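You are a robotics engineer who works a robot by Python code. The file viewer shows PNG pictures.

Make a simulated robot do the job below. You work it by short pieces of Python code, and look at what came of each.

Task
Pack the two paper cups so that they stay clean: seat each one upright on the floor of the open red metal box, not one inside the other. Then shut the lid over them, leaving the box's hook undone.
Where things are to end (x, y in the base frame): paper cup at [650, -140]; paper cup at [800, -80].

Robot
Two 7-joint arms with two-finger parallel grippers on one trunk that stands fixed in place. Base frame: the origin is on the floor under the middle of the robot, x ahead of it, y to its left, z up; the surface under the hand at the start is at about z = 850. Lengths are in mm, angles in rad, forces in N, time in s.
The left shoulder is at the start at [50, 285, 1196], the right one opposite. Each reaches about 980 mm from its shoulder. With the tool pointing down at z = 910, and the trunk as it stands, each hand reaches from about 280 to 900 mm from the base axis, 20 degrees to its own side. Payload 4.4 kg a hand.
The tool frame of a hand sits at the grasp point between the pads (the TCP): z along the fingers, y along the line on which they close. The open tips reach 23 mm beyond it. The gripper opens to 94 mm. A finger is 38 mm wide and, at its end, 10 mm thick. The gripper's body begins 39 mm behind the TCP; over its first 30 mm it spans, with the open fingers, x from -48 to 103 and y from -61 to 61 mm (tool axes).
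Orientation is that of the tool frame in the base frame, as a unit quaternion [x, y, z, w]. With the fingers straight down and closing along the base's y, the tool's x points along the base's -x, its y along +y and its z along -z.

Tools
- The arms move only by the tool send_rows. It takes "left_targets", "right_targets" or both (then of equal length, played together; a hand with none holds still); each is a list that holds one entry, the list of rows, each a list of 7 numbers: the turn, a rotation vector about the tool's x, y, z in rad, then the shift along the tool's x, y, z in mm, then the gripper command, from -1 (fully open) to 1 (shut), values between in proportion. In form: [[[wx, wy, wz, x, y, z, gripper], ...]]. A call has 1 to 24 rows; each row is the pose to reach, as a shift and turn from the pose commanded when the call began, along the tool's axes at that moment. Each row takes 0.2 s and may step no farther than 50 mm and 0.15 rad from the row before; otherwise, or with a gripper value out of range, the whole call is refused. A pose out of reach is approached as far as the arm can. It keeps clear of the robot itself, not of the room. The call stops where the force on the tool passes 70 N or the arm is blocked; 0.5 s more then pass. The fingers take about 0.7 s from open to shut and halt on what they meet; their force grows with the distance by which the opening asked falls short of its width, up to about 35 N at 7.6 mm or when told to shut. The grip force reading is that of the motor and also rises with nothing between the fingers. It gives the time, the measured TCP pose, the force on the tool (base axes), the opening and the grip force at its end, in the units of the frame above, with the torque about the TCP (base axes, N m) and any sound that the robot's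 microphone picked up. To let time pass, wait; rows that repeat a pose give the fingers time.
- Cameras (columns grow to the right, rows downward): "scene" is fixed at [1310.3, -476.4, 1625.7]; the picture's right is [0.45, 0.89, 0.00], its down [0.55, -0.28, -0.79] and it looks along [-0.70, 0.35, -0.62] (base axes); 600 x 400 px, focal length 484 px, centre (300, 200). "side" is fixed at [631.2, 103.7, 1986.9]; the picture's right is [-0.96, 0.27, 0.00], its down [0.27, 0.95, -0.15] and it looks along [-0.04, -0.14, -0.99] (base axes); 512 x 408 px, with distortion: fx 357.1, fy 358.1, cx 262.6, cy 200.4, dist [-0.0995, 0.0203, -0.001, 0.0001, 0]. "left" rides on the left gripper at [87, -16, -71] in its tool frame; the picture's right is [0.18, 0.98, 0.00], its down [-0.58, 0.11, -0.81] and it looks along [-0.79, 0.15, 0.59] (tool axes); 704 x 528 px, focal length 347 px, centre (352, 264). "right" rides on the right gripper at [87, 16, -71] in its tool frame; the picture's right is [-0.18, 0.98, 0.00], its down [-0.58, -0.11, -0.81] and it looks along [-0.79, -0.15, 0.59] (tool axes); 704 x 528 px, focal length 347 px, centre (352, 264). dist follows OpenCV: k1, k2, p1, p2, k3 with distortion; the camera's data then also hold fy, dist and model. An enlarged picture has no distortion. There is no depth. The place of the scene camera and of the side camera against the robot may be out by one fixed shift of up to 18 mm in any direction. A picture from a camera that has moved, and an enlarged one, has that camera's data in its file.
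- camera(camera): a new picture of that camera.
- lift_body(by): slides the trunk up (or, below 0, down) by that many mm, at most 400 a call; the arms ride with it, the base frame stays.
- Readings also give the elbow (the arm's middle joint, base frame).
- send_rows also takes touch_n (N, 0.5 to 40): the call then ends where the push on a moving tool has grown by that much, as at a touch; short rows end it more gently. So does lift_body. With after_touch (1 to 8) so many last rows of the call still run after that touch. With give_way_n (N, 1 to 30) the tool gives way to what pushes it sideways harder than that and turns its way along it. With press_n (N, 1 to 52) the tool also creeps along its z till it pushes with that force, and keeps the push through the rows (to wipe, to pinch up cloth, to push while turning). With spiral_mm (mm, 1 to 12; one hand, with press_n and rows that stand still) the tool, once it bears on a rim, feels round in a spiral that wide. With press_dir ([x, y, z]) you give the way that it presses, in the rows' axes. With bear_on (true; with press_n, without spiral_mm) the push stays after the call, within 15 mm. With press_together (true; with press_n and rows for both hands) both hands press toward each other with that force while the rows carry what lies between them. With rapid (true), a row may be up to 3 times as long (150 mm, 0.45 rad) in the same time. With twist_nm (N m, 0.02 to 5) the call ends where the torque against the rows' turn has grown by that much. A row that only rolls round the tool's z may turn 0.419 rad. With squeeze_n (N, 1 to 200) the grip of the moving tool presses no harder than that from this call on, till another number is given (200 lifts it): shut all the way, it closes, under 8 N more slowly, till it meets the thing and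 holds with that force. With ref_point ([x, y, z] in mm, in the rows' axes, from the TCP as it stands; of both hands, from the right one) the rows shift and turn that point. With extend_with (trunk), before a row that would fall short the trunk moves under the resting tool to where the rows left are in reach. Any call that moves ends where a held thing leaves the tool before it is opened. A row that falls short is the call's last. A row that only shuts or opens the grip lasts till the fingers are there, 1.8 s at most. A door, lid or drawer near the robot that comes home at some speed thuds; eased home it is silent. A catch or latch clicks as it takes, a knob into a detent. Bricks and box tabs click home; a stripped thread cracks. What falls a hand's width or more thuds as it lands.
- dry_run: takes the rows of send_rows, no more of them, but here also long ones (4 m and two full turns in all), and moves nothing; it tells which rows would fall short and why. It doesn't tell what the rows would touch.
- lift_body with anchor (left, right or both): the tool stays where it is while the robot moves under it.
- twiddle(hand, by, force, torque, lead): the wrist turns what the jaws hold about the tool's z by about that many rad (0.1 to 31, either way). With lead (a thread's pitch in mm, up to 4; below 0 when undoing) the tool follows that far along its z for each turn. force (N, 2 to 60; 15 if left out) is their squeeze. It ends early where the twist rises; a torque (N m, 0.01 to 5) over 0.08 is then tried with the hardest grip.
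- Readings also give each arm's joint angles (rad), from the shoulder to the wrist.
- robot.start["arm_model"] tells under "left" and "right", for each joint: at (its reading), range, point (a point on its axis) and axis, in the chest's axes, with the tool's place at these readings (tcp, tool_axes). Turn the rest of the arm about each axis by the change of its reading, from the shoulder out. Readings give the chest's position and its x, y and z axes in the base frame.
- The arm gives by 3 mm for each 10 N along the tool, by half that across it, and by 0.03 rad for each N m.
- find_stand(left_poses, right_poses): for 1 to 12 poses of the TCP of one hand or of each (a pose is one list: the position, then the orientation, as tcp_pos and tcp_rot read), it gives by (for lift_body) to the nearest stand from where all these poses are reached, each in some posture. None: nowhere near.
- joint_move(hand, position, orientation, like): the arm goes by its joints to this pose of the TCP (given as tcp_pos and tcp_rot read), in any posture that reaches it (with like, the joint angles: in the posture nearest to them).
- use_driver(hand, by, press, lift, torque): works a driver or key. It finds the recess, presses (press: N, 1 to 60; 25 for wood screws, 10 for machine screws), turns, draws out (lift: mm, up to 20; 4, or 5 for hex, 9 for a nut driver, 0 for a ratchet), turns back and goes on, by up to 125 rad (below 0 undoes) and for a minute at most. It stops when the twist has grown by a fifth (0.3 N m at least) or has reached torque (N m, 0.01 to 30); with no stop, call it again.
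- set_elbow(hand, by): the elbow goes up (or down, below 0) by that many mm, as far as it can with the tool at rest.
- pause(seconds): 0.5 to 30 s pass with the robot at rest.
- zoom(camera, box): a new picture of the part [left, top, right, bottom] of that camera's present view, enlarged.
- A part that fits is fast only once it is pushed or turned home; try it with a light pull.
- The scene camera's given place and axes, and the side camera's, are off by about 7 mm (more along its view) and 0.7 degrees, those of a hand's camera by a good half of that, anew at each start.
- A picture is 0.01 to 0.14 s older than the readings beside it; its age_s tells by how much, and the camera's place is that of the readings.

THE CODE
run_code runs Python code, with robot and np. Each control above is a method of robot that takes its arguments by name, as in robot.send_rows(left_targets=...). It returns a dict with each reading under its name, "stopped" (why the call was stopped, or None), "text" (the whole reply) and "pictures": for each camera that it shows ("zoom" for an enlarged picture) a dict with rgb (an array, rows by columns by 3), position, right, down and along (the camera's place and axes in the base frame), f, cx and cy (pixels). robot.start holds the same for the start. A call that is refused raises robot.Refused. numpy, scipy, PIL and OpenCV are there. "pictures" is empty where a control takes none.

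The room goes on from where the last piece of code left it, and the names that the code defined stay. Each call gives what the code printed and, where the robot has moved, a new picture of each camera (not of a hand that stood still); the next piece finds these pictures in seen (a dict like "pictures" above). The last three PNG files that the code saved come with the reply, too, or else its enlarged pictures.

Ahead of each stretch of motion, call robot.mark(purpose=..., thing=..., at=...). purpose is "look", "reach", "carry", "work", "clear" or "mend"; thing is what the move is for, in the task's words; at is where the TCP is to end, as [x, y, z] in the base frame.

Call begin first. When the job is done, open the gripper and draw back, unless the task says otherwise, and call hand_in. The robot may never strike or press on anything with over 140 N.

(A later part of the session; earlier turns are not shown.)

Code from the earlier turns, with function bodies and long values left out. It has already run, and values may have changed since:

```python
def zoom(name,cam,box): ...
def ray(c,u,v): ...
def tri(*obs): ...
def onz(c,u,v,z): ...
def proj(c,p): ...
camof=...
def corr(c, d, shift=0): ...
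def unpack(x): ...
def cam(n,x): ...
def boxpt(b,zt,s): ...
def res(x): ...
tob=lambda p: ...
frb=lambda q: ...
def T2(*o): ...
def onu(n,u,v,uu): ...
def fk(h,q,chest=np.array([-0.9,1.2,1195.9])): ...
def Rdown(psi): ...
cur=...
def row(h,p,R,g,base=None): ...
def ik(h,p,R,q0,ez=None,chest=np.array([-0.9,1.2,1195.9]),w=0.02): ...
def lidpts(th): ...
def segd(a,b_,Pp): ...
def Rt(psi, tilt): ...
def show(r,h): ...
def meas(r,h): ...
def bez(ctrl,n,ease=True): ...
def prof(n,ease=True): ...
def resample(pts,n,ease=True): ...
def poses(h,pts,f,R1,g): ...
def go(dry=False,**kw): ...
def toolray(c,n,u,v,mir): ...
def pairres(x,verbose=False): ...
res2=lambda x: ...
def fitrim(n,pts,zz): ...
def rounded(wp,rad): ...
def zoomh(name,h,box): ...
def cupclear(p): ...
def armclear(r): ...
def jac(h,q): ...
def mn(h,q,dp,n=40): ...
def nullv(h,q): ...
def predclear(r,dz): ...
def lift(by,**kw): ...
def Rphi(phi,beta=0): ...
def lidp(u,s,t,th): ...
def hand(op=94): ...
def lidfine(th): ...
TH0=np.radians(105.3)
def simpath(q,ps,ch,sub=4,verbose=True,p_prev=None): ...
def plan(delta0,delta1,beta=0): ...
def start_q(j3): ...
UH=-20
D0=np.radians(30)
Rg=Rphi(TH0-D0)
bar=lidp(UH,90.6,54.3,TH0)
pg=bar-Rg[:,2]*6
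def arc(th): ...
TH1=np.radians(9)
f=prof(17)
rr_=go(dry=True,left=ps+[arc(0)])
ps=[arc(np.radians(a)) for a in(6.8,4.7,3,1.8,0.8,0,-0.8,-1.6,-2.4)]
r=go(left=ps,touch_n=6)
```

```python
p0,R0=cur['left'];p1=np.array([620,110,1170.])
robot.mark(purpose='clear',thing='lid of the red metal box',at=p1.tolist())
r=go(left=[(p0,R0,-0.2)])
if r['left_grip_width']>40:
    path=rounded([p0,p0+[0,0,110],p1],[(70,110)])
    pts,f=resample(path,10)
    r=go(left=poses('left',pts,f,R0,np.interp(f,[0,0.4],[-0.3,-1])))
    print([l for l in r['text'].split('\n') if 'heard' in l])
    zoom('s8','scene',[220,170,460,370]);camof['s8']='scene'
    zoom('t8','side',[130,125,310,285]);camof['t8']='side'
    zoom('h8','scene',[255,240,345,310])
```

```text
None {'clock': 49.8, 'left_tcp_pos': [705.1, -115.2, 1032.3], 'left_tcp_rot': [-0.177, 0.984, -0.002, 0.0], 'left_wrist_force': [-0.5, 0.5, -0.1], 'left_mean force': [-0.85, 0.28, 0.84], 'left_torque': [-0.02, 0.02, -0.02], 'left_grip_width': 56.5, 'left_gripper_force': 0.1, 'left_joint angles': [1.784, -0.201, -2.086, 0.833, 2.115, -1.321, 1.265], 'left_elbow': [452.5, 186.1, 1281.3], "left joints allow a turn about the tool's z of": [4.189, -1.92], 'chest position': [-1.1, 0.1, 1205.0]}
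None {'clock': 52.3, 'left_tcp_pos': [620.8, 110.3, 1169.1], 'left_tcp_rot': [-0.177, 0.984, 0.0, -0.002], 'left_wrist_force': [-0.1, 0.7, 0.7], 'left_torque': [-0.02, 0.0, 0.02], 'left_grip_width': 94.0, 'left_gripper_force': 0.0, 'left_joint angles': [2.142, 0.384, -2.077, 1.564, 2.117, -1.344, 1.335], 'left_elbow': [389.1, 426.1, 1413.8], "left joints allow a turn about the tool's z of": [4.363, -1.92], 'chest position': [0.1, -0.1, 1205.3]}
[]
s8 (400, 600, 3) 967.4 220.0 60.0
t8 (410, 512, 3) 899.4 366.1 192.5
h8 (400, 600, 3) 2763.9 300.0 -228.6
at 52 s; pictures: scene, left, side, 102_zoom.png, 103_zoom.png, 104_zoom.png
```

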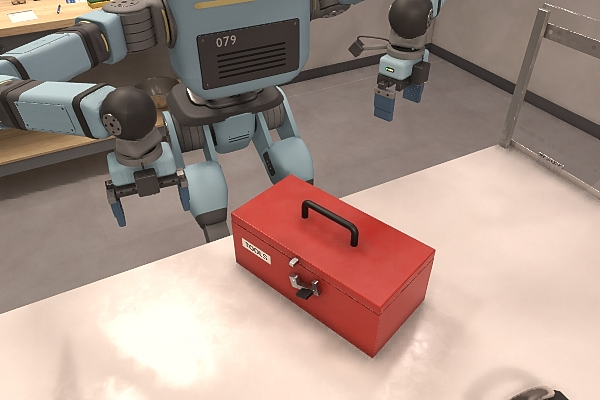

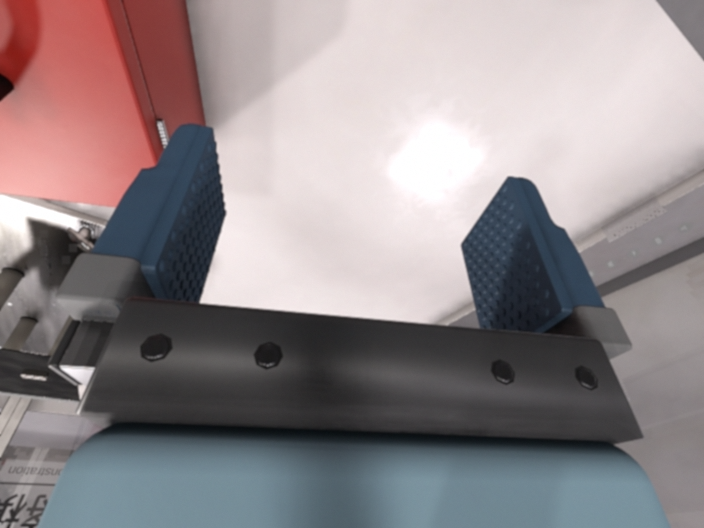

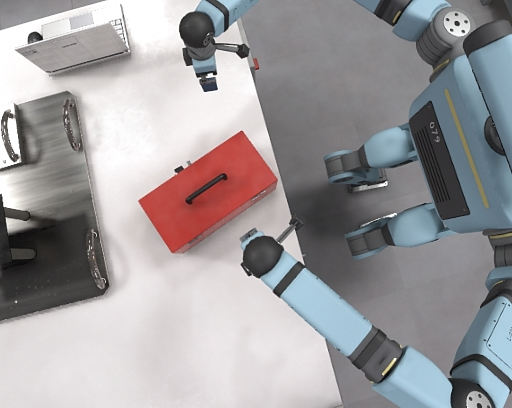

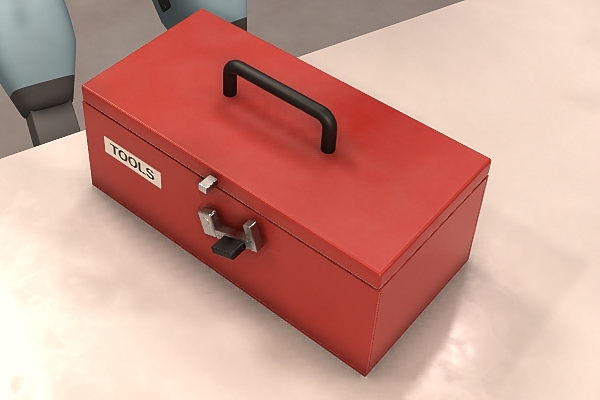

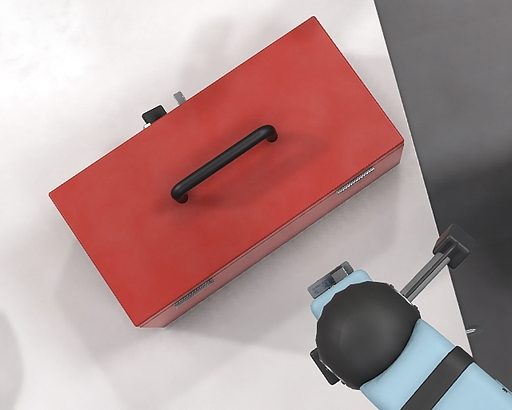

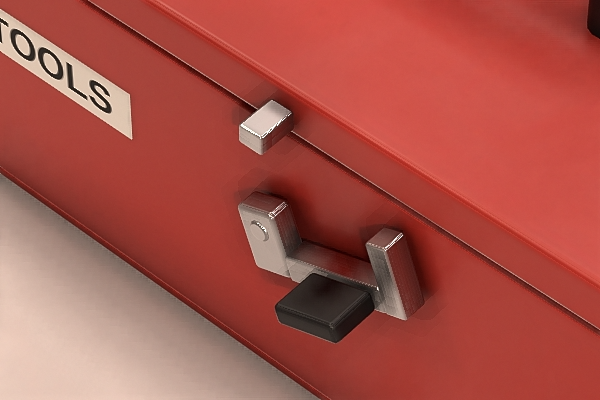

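Request:
hand_in()

```text
Handed in.
```

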